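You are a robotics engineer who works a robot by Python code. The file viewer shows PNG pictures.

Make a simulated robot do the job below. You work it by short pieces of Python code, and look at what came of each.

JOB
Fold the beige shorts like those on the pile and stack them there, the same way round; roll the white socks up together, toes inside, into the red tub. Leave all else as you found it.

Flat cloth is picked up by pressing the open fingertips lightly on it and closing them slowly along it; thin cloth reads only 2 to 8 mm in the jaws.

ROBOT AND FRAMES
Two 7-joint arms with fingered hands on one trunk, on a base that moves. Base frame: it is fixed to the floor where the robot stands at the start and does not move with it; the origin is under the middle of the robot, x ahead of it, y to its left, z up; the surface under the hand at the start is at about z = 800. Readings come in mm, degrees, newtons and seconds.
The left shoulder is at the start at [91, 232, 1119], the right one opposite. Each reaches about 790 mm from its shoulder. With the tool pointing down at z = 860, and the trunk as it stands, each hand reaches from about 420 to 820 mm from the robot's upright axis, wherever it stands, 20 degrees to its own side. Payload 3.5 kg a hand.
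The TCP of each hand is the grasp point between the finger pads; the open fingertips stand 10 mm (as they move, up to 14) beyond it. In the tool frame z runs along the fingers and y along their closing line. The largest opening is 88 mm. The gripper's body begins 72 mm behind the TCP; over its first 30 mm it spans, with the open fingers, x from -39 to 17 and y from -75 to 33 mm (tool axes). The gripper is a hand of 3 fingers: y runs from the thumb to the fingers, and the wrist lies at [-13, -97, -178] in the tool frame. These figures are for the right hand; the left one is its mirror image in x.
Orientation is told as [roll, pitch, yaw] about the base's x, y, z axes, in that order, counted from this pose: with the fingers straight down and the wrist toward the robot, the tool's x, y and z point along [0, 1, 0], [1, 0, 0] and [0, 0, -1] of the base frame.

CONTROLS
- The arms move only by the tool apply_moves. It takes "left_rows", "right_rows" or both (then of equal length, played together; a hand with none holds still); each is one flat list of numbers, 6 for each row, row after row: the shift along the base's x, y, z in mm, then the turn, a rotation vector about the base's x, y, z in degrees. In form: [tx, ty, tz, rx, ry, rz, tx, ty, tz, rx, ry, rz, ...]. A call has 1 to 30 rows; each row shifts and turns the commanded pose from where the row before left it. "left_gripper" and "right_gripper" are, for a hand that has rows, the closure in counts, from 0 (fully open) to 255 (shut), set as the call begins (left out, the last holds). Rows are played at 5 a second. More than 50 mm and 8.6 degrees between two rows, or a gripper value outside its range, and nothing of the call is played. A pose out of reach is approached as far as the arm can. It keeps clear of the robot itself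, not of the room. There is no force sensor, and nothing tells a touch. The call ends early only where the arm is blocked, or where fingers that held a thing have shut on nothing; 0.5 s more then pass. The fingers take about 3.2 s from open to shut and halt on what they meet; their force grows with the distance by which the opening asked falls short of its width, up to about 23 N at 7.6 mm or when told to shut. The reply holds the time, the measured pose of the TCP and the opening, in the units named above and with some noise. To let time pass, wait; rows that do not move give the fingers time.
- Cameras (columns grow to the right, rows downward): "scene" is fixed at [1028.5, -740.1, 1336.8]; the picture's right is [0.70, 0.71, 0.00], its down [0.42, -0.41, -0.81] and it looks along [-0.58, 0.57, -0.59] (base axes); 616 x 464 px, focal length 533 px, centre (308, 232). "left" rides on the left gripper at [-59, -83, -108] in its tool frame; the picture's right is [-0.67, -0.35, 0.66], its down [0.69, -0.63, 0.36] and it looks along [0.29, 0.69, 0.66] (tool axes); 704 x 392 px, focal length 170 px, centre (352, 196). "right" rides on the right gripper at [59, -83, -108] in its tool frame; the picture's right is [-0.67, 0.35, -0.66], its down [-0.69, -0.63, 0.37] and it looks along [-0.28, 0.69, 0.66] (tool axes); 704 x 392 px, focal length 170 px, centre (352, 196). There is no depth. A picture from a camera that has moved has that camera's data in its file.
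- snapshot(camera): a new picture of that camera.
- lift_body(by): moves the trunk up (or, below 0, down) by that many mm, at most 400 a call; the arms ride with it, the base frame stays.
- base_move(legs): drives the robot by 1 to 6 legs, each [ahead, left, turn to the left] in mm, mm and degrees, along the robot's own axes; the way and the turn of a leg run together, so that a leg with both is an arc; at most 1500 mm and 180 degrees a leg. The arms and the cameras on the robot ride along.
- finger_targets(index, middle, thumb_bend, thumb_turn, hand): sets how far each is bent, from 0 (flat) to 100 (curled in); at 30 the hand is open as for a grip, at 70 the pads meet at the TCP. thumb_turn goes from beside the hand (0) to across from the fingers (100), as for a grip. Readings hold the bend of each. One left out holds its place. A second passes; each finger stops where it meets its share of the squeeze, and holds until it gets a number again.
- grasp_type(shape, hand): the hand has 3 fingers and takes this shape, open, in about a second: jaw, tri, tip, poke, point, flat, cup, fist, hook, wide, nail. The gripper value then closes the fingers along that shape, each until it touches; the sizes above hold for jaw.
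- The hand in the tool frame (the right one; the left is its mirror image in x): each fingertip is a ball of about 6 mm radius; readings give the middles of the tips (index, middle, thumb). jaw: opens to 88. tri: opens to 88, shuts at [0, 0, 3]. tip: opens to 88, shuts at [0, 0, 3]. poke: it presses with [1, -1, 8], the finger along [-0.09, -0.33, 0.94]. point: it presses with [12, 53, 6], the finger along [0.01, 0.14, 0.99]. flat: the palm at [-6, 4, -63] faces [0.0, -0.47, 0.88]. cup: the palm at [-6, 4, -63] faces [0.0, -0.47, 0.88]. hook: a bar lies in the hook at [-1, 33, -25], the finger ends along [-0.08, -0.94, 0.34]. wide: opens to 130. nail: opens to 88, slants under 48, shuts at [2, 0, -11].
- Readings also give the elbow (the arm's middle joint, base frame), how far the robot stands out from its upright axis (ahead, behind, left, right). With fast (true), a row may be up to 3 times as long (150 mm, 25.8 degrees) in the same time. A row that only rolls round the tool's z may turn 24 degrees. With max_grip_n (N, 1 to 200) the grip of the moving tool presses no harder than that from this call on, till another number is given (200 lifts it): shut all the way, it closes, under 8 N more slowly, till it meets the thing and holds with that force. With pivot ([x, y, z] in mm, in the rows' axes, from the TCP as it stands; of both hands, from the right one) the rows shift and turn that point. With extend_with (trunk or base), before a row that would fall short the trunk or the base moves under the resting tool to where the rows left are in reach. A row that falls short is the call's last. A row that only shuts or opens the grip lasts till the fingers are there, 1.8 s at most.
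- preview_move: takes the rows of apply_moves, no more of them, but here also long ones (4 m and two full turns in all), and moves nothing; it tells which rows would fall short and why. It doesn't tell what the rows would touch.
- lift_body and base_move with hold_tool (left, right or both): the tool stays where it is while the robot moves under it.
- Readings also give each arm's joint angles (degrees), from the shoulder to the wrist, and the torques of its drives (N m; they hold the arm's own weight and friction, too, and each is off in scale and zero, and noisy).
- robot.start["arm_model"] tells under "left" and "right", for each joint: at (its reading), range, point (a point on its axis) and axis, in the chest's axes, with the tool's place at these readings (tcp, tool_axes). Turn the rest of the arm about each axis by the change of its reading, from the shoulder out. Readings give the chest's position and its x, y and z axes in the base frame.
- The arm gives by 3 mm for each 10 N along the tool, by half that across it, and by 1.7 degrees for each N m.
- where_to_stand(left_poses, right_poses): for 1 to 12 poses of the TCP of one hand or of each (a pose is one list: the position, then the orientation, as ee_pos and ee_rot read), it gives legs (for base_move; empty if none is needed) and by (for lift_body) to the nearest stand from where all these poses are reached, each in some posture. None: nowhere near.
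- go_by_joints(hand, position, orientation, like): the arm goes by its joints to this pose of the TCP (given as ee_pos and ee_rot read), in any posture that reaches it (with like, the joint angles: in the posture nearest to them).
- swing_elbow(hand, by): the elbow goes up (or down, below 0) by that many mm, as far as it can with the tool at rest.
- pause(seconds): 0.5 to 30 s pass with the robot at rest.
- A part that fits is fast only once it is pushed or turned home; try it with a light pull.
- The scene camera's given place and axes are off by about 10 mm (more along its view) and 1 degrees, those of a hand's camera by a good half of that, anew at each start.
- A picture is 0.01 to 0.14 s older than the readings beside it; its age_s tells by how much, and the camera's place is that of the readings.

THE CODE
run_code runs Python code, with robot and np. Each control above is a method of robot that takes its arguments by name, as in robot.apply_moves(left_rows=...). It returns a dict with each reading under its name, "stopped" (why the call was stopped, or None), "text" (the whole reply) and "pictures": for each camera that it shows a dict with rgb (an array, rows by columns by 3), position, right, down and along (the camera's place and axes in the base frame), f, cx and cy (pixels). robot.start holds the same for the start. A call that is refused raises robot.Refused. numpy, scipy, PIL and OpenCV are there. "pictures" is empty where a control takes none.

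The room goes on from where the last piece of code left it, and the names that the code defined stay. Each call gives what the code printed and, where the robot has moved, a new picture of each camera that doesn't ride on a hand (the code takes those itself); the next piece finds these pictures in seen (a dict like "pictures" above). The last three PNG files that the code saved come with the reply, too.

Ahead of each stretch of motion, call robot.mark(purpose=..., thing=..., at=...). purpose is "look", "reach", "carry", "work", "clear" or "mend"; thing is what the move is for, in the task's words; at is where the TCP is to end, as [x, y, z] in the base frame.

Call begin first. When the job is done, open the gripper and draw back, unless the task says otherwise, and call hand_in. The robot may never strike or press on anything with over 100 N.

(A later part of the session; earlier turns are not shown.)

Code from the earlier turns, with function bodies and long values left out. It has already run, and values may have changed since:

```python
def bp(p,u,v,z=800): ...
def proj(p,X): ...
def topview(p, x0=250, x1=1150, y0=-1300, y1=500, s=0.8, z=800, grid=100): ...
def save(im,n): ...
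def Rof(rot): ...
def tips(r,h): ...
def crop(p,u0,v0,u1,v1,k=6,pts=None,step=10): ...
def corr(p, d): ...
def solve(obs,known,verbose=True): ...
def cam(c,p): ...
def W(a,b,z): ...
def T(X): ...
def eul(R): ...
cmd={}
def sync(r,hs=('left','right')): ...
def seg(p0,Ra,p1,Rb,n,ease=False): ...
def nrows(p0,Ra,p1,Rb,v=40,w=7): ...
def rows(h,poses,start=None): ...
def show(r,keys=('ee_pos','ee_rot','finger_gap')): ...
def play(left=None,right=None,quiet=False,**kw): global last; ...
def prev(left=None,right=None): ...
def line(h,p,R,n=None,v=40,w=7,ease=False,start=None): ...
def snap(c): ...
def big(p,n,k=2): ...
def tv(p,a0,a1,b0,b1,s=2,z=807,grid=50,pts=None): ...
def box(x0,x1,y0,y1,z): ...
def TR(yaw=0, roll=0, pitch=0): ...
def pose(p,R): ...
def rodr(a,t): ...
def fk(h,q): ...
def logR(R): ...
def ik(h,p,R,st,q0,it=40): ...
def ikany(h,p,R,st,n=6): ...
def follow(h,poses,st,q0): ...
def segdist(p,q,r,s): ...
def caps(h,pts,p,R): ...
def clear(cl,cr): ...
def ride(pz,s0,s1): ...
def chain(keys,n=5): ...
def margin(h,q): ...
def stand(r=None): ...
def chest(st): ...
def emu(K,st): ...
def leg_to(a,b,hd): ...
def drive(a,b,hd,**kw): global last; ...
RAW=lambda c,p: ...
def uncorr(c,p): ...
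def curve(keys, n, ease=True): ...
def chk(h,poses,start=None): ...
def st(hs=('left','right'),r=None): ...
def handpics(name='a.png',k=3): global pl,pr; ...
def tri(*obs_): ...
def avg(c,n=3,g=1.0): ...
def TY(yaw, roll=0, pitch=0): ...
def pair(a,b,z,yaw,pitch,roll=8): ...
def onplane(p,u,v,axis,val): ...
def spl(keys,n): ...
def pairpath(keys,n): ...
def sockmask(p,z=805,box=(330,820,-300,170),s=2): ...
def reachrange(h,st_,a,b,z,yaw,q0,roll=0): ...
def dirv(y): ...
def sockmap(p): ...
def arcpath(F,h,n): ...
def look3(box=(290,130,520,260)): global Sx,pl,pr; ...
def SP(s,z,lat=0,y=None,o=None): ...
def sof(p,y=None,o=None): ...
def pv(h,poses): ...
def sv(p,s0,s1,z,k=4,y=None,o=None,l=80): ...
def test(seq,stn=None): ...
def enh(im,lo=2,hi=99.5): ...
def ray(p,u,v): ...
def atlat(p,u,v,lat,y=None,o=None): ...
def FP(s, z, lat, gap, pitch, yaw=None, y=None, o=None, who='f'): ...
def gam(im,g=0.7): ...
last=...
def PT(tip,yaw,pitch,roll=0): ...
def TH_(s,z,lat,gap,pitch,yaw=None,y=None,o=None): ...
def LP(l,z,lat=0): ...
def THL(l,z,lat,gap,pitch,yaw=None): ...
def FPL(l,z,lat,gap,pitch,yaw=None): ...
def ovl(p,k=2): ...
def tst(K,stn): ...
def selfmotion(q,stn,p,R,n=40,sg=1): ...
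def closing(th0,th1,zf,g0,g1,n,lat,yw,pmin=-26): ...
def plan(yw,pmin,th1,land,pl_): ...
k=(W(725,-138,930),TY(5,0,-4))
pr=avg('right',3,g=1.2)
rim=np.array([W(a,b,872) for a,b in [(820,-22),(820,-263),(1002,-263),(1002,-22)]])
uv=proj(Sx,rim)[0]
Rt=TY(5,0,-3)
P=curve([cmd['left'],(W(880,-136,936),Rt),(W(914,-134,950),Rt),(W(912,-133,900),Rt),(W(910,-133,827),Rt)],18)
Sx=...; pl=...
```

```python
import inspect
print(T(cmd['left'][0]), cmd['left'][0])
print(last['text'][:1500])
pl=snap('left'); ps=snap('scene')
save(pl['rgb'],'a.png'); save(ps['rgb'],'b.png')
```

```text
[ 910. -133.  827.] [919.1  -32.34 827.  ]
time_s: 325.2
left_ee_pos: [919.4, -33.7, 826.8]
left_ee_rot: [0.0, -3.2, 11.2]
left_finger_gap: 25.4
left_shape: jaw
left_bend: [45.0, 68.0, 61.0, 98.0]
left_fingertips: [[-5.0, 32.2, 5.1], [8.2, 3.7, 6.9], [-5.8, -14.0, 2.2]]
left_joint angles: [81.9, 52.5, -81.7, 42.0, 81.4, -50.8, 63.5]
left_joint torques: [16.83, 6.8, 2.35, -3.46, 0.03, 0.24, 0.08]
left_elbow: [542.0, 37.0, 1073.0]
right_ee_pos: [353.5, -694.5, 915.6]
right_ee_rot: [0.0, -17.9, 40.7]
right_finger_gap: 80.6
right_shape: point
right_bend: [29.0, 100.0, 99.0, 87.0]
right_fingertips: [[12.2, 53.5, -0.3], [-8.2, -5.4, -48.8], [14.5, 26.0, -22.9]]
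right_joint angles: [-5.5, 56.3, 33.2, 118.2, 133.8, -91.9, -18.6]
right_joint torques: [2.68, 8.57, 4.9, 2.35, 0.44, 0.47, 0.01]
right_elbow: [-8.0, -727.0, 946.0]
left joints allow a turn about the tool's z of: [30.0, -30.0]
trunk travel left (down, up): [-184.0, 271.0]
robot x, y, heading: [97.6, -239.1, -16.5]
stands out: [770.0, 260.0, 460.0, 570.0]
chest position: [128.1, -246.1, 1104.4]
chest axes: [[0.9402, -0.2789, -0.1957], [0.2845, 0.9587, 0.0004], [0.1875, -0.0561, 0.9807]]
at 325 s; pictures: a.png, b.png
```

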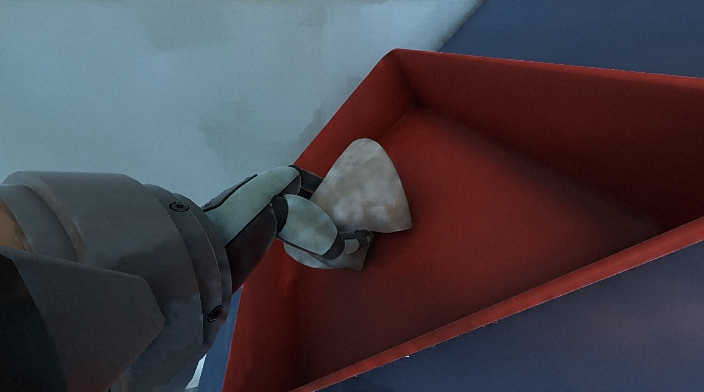

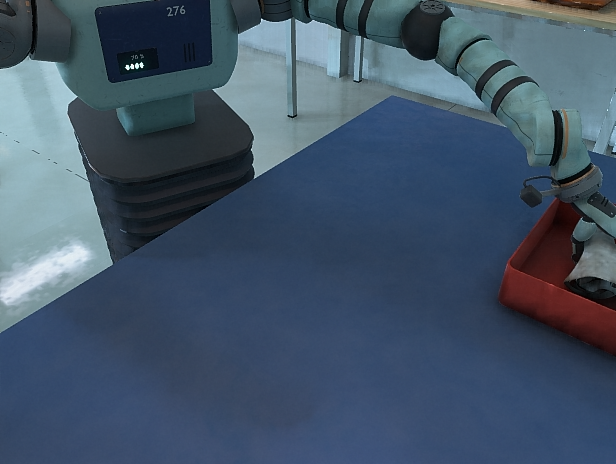

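```python
ps=avg('scene',6,1.0) if True else ps
save(crop(ps,496,170,616,360,5),'a.png')
pl=avg('left',6,1.0)
save(crop(pl,250,100,450,310,4),'b.png')
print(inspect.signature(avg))
print(T(tips(last,'left')))
```

```text
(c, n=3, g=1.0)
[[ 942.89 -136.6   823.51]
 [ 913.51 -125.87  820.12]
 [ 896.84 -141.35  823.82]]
at 325 s; pictures: a.png, b.png
```

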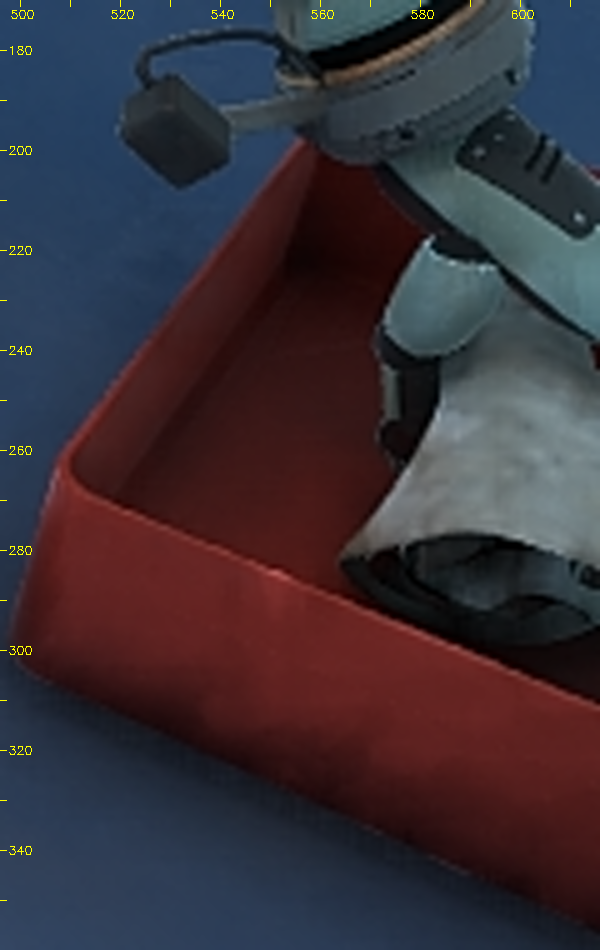

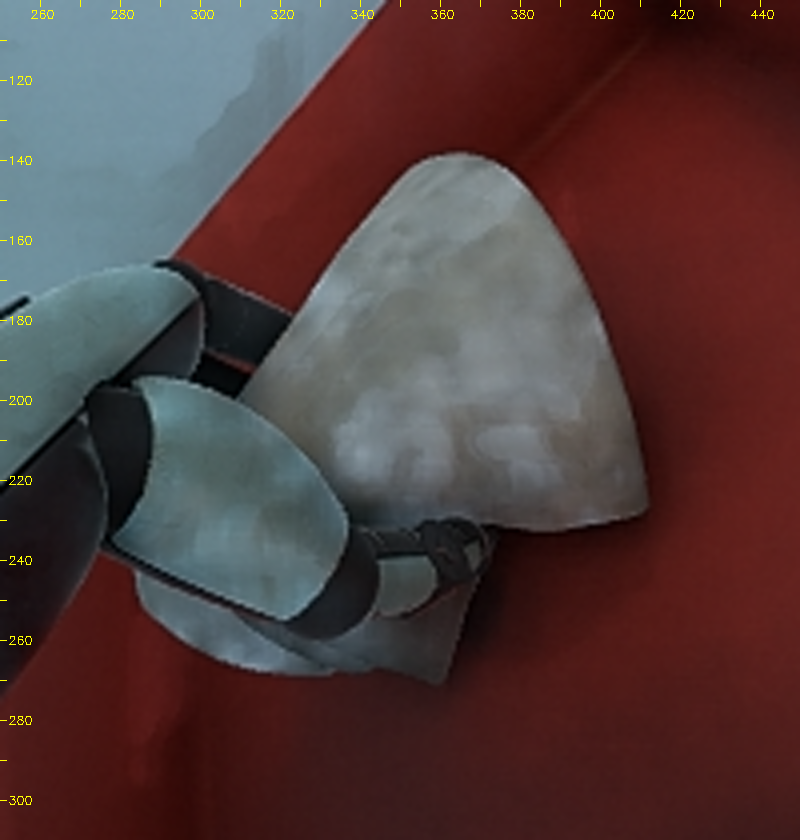

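```python
robot.mark(purpose='clear',thing='white socks roll in the red tub',at=list(W(910,-133,824)))
Rl=cmd['left'][1]
ps_=line('left',W(910,-133,824),Rl,n=2)
ps_=ps_+[ps_[-1]]*8
r=play(left=ps_,left_gripper=0)
pl=avg('left',4,1.0); ps=avg('scene',4,1.0)
save(crop(pl,200,60,500,340,3),'a.png'); save(crop(ps,496,170,616,360,5),'b.png')
print(T(tips(last,'left')))
```

```text
t 327.3 stopped None base [97.6, -239.1, -16.5]
  left [[919.4, -33.3, 824.0], [-0.1, -3.2, 11.2], 87.6] T [ 910.2 -134.   824. ] err [ 0.3 -1.   0. ] elbow [542.0, 36.0, 1071.0]
  right [[353.4, -694.5, 915.6], [0.0, -17.9, 40.7], 80.6] T [ 275.1 -729.1  915.6] err [ 0.  -0.1  0. ] elbow [-8.0, -727.0, 946.0]
[[ 959.73 -135.37  824.66]
 [ 959.29 -121.25  823.48]
 [ 859.58 -138.13  820.56]]
at 327 s; pictures: scene, a.png, b.png
```

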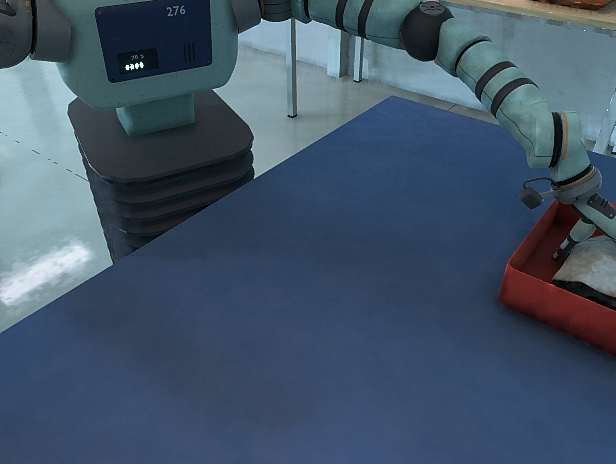

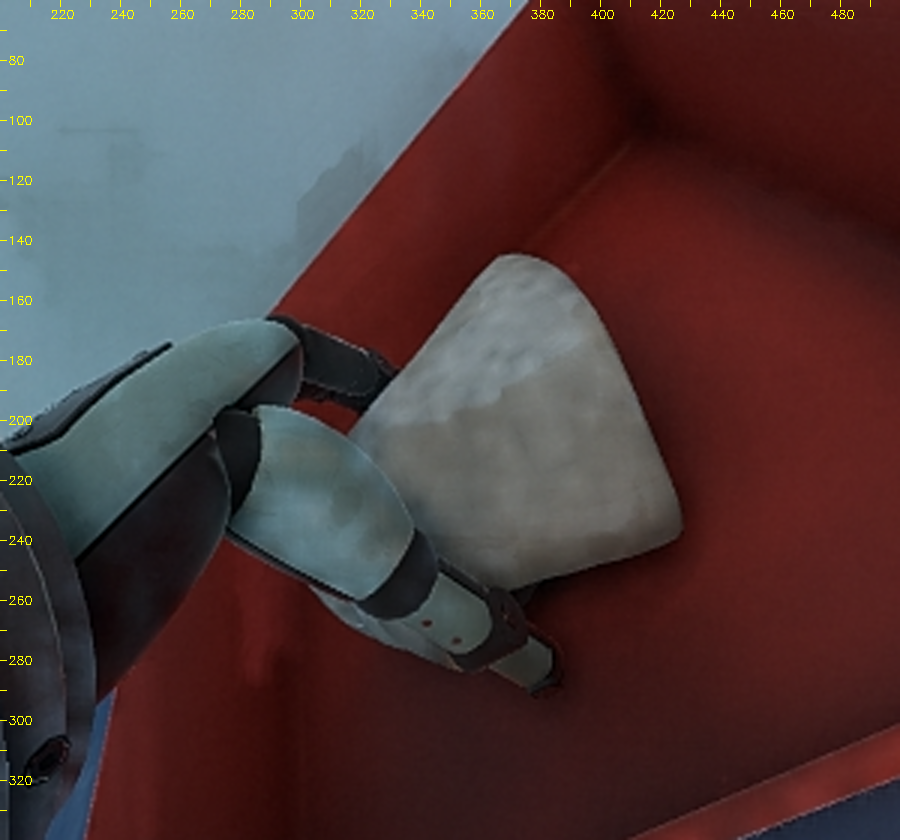

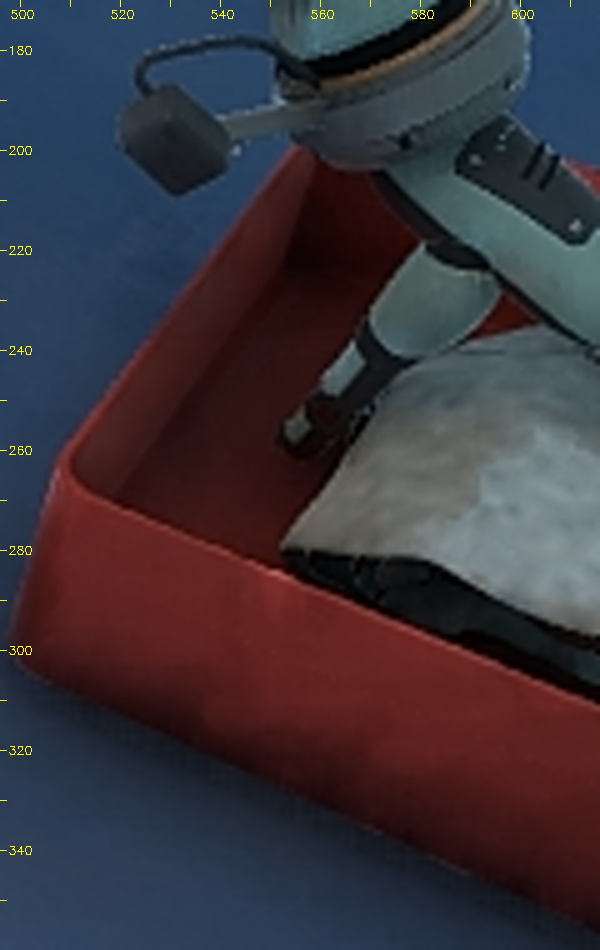

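```python
robot.mark(purpose='clear',thing='white socks roll in the red tub',at=list(W(908,-133,930)))
ps_=line('left',W(908,-133,930),Rl,n=7,ease=True)
print(pv('left',ps_))
r=play(left=ps_)
pl=avg('left',4,1.0); ps=avg('scene',4,1.0)
save(crop(pl,200,100,560,392,3),'a.png'); save(crop(ps,496,170,616,360,5),'b.png')
save(tv(pl,780,1060,-300,20,3,z=830),'c.png')
```

```text
ok
t 329.3 stopped None base [97.6, -239.1, -16.5]
  left [[916.7, -33.4, 929.9], [-0.1, -3.2, 11.2], 87.6] T [ 907.5 -133.8  929.9] err [-0.4 -0.8 -0.1] elbow [538.0, 59.0, 1128.0]
  right [[353.5, -694.5, 915.5], [0.0, -17.9, 40.7], 80.6] T [ 275.2 -729.1  915.5] err [ 0.1 -0.1 -0.1] elbow [-8.0, -727.0, 946.0]
at 329 s; pictures: scene, a.png, b.png, c.png
```

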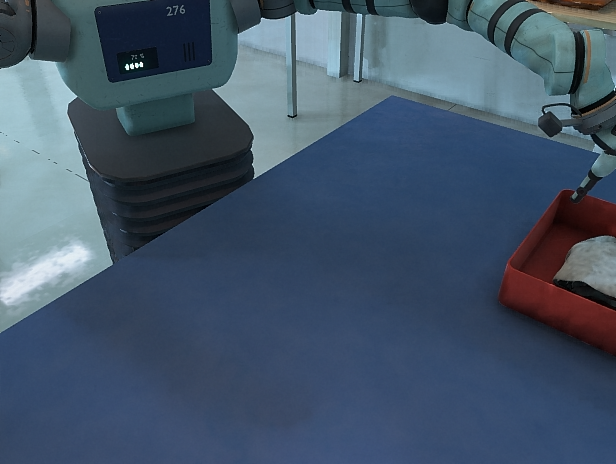

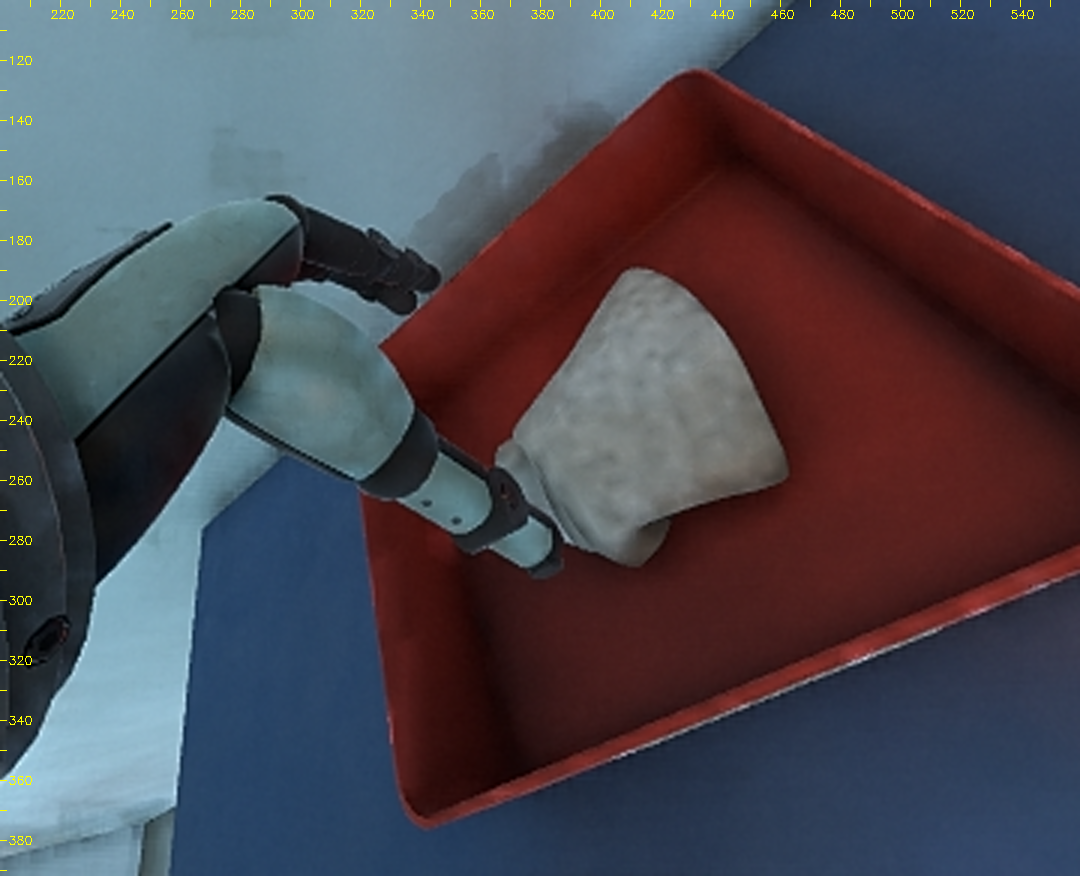

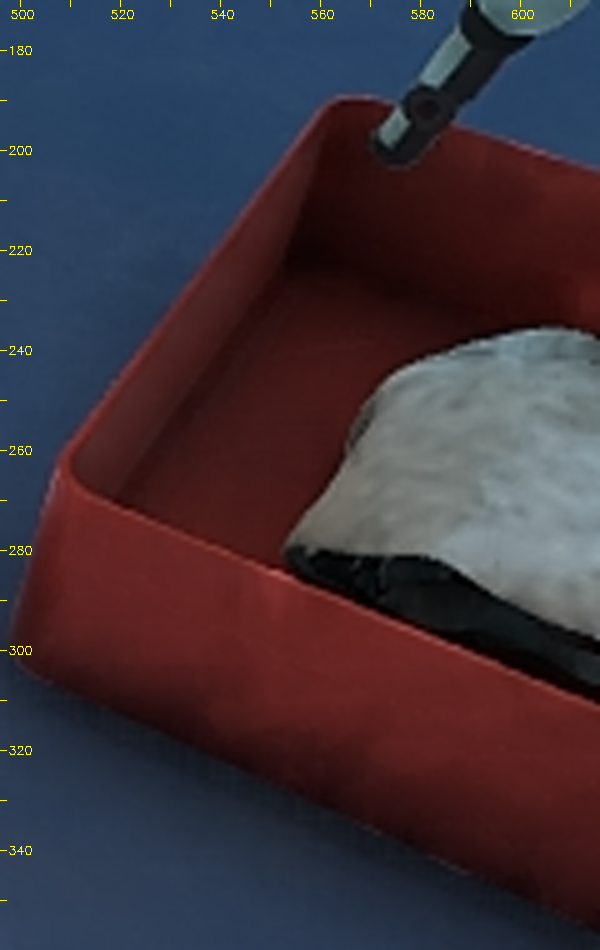

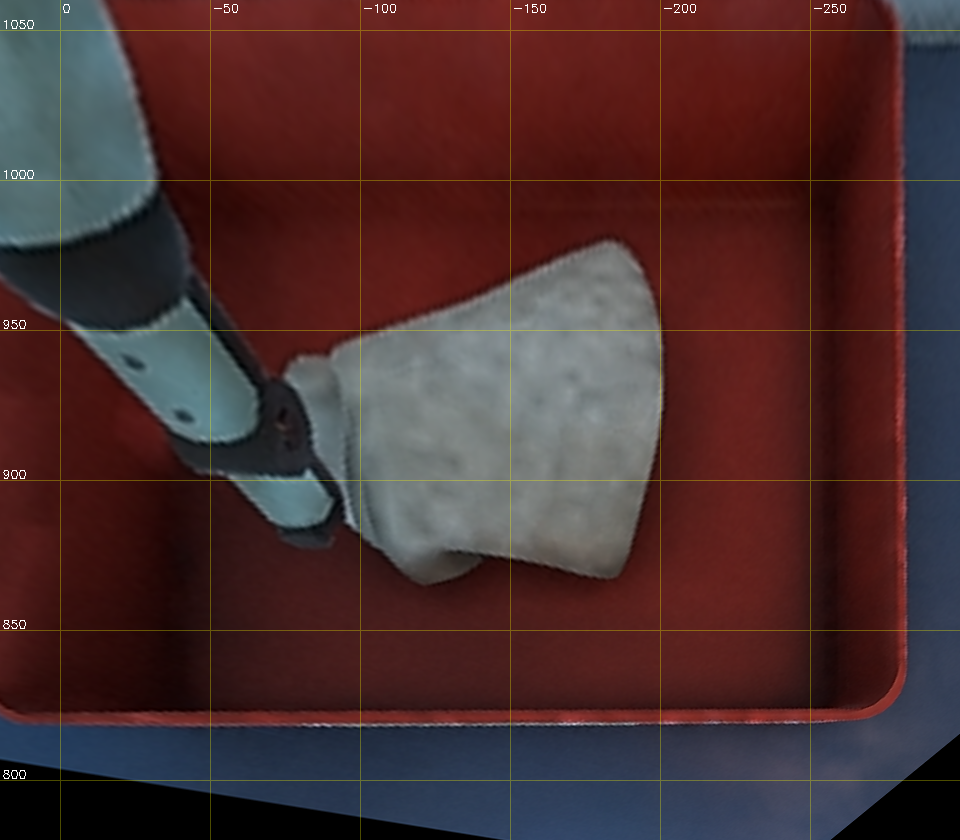

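```python
ps=avg('scene',16,0.5); pl=avg('left',12,0.8)
save(crop(ps,540,225,616,320,12,step=0),'a.png')
save(crop(pl,350,175,480,300,8,step=0),'b.png')
```

```text
at 329 s; pictures: a.png, b.png
```

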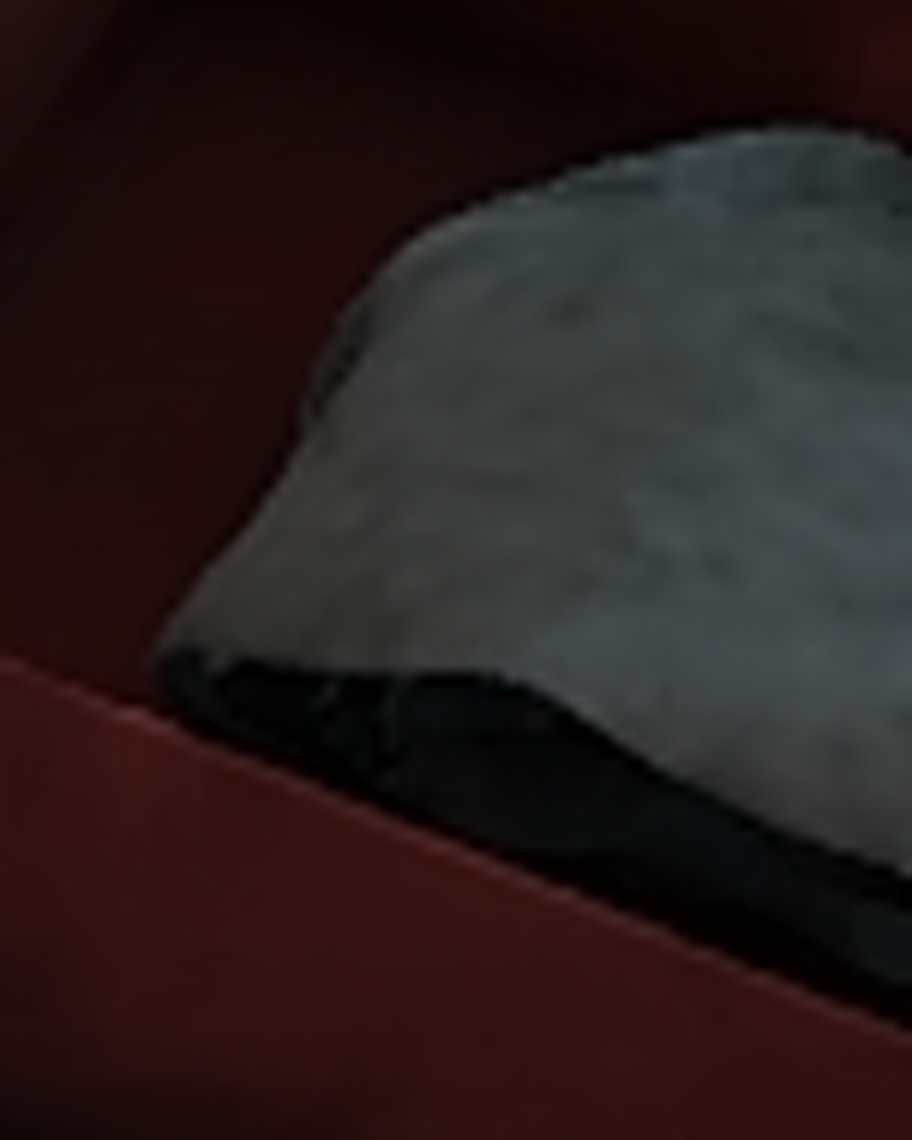

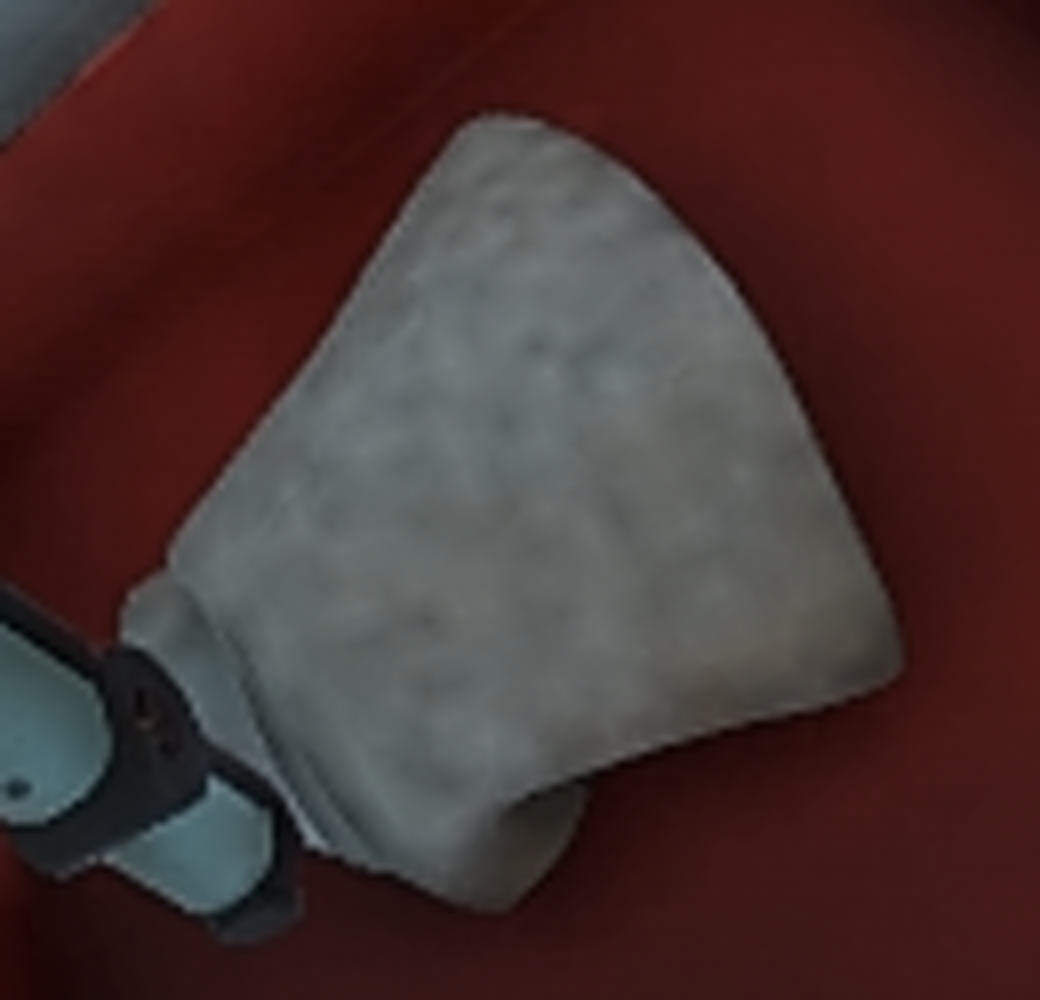

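```python
ps=avg('scene',16,2.2)
save(crop(ps,540,225,616,320,12,step=0),'a.png')
pr=avg('right',4,1.0); save(pr['rgb'],'b.png')
```

```text
at 329 s; pictures: a.png, b.png
```

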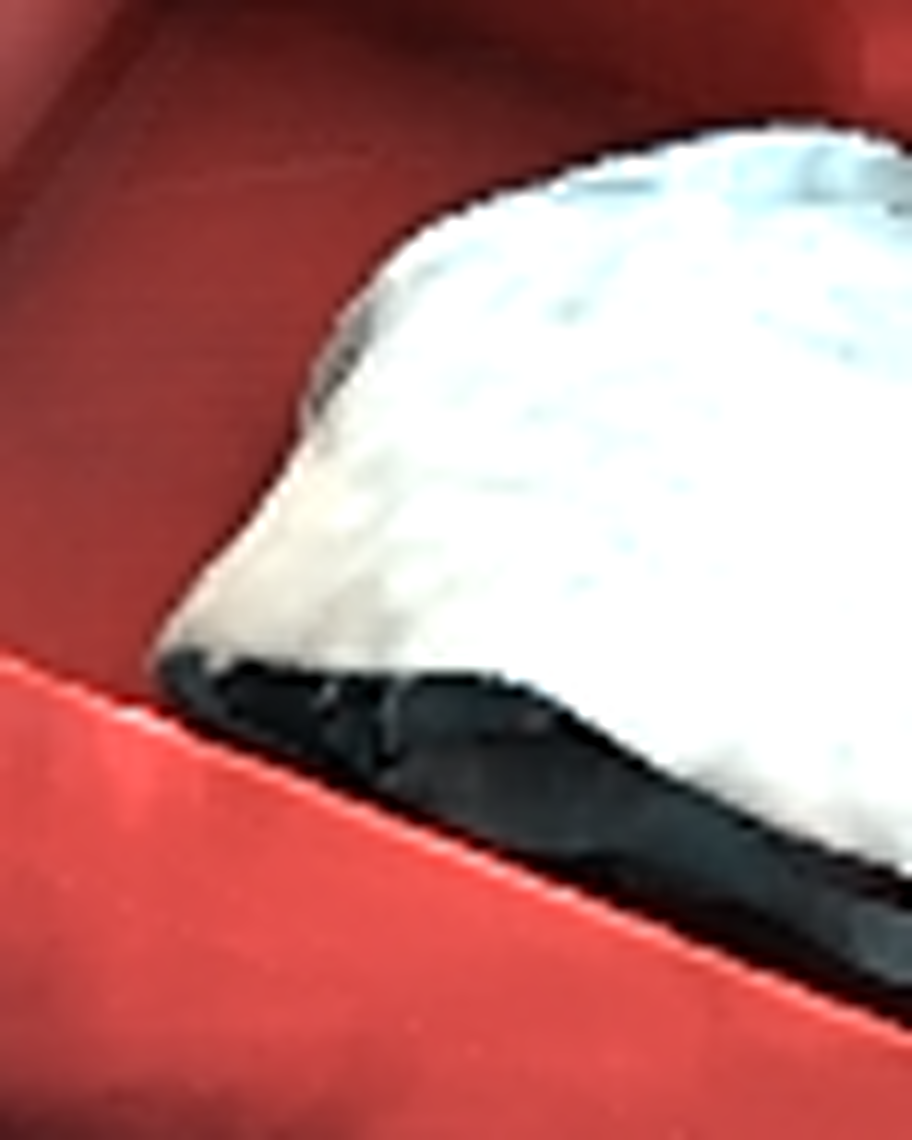

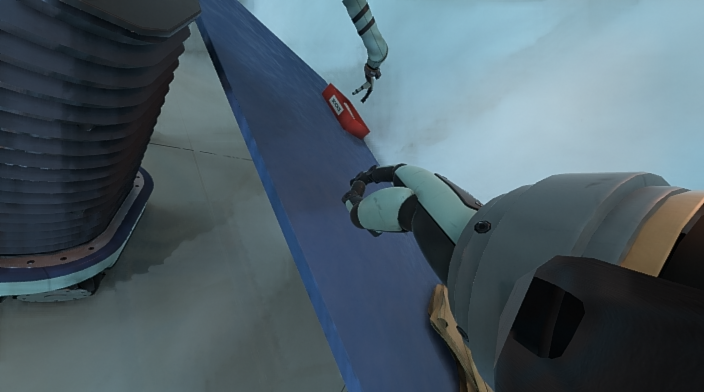

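```python
goal=W(660,-90,975)
robot.mark(purpose='clear',thing='red tub',at=list(goal))
ps_=curve([cmd['left'],(W(860,-125,975),Rl),(goal,TY(0,0,-8))],9)
print(pv('left',ps_)); print(chk('left',ps_))
if pv('left',ps_)=='ok':
    r=play(left=ps_)
    pl=avg('left',4,1.0); ps=avg('scene',4,1.0)
    save(pl['rgb'],'a.png'); save(crop(ps,496,170,616,360,5),'b.png')
    pr=avg('right',6,1.2); save(crop(pr,380,250,560,392,5),'c.png')
```

```text
ok
(9, np.float64(40.8), np.float64(1.3))
t 331.6 stopped None base [97.6, -239.1, -16.5]
  left [[665.7, -18.2, 974.5], [0.1, -8.1, 6.4], 87.6] T [659.7 -91.1 974.5] err [-0.2 -1.2 -0.5] elbow [389.0, 219.0, 1196.0]
  right [[354.0, -694.5, 915.5], [0.0, -17.9, 40.7], 80.6] T [ 275.7 -729.2  915.5] err [ 0.6 -0.1 -0.1] elbow [-7.0, -727.0, 946.0]
at 332 s; pictures: scene, a.png, b.png, c.png
```

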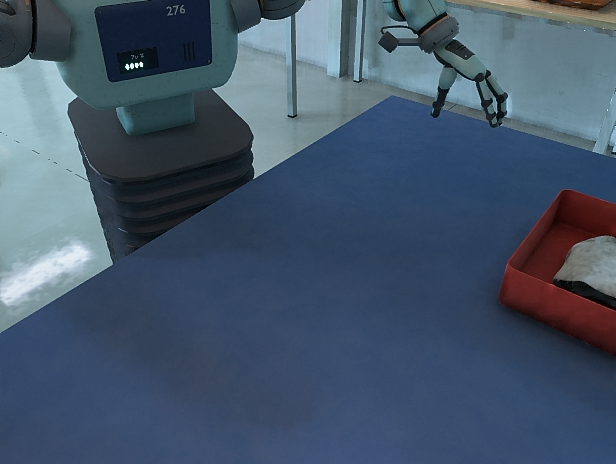

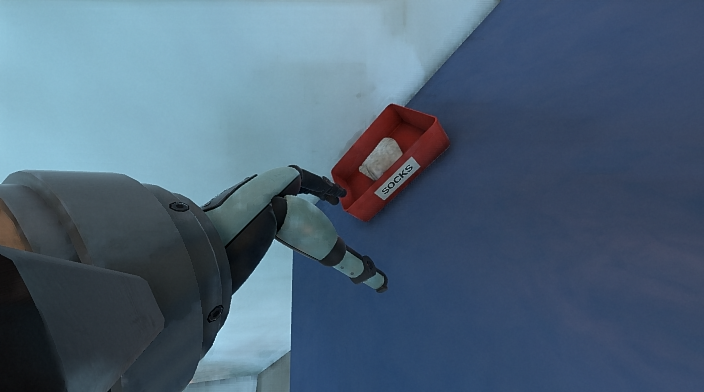

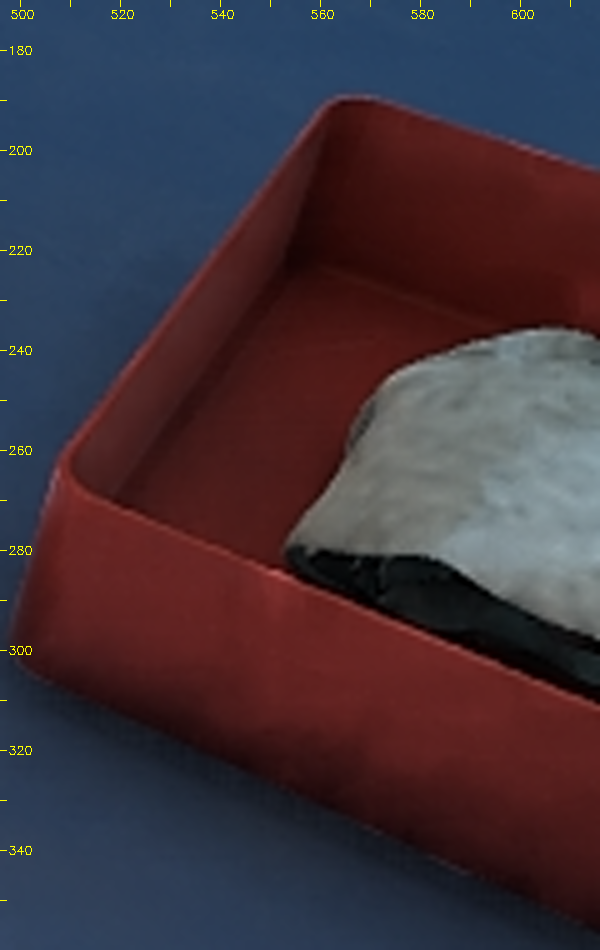

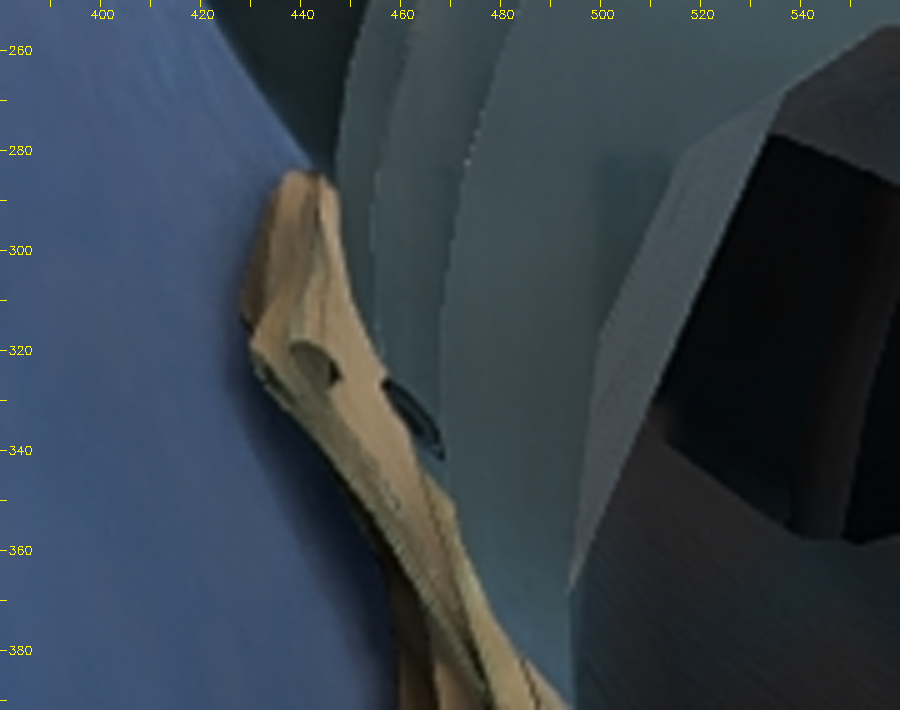

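Request:
hand_in()

```text
Handed in.
```

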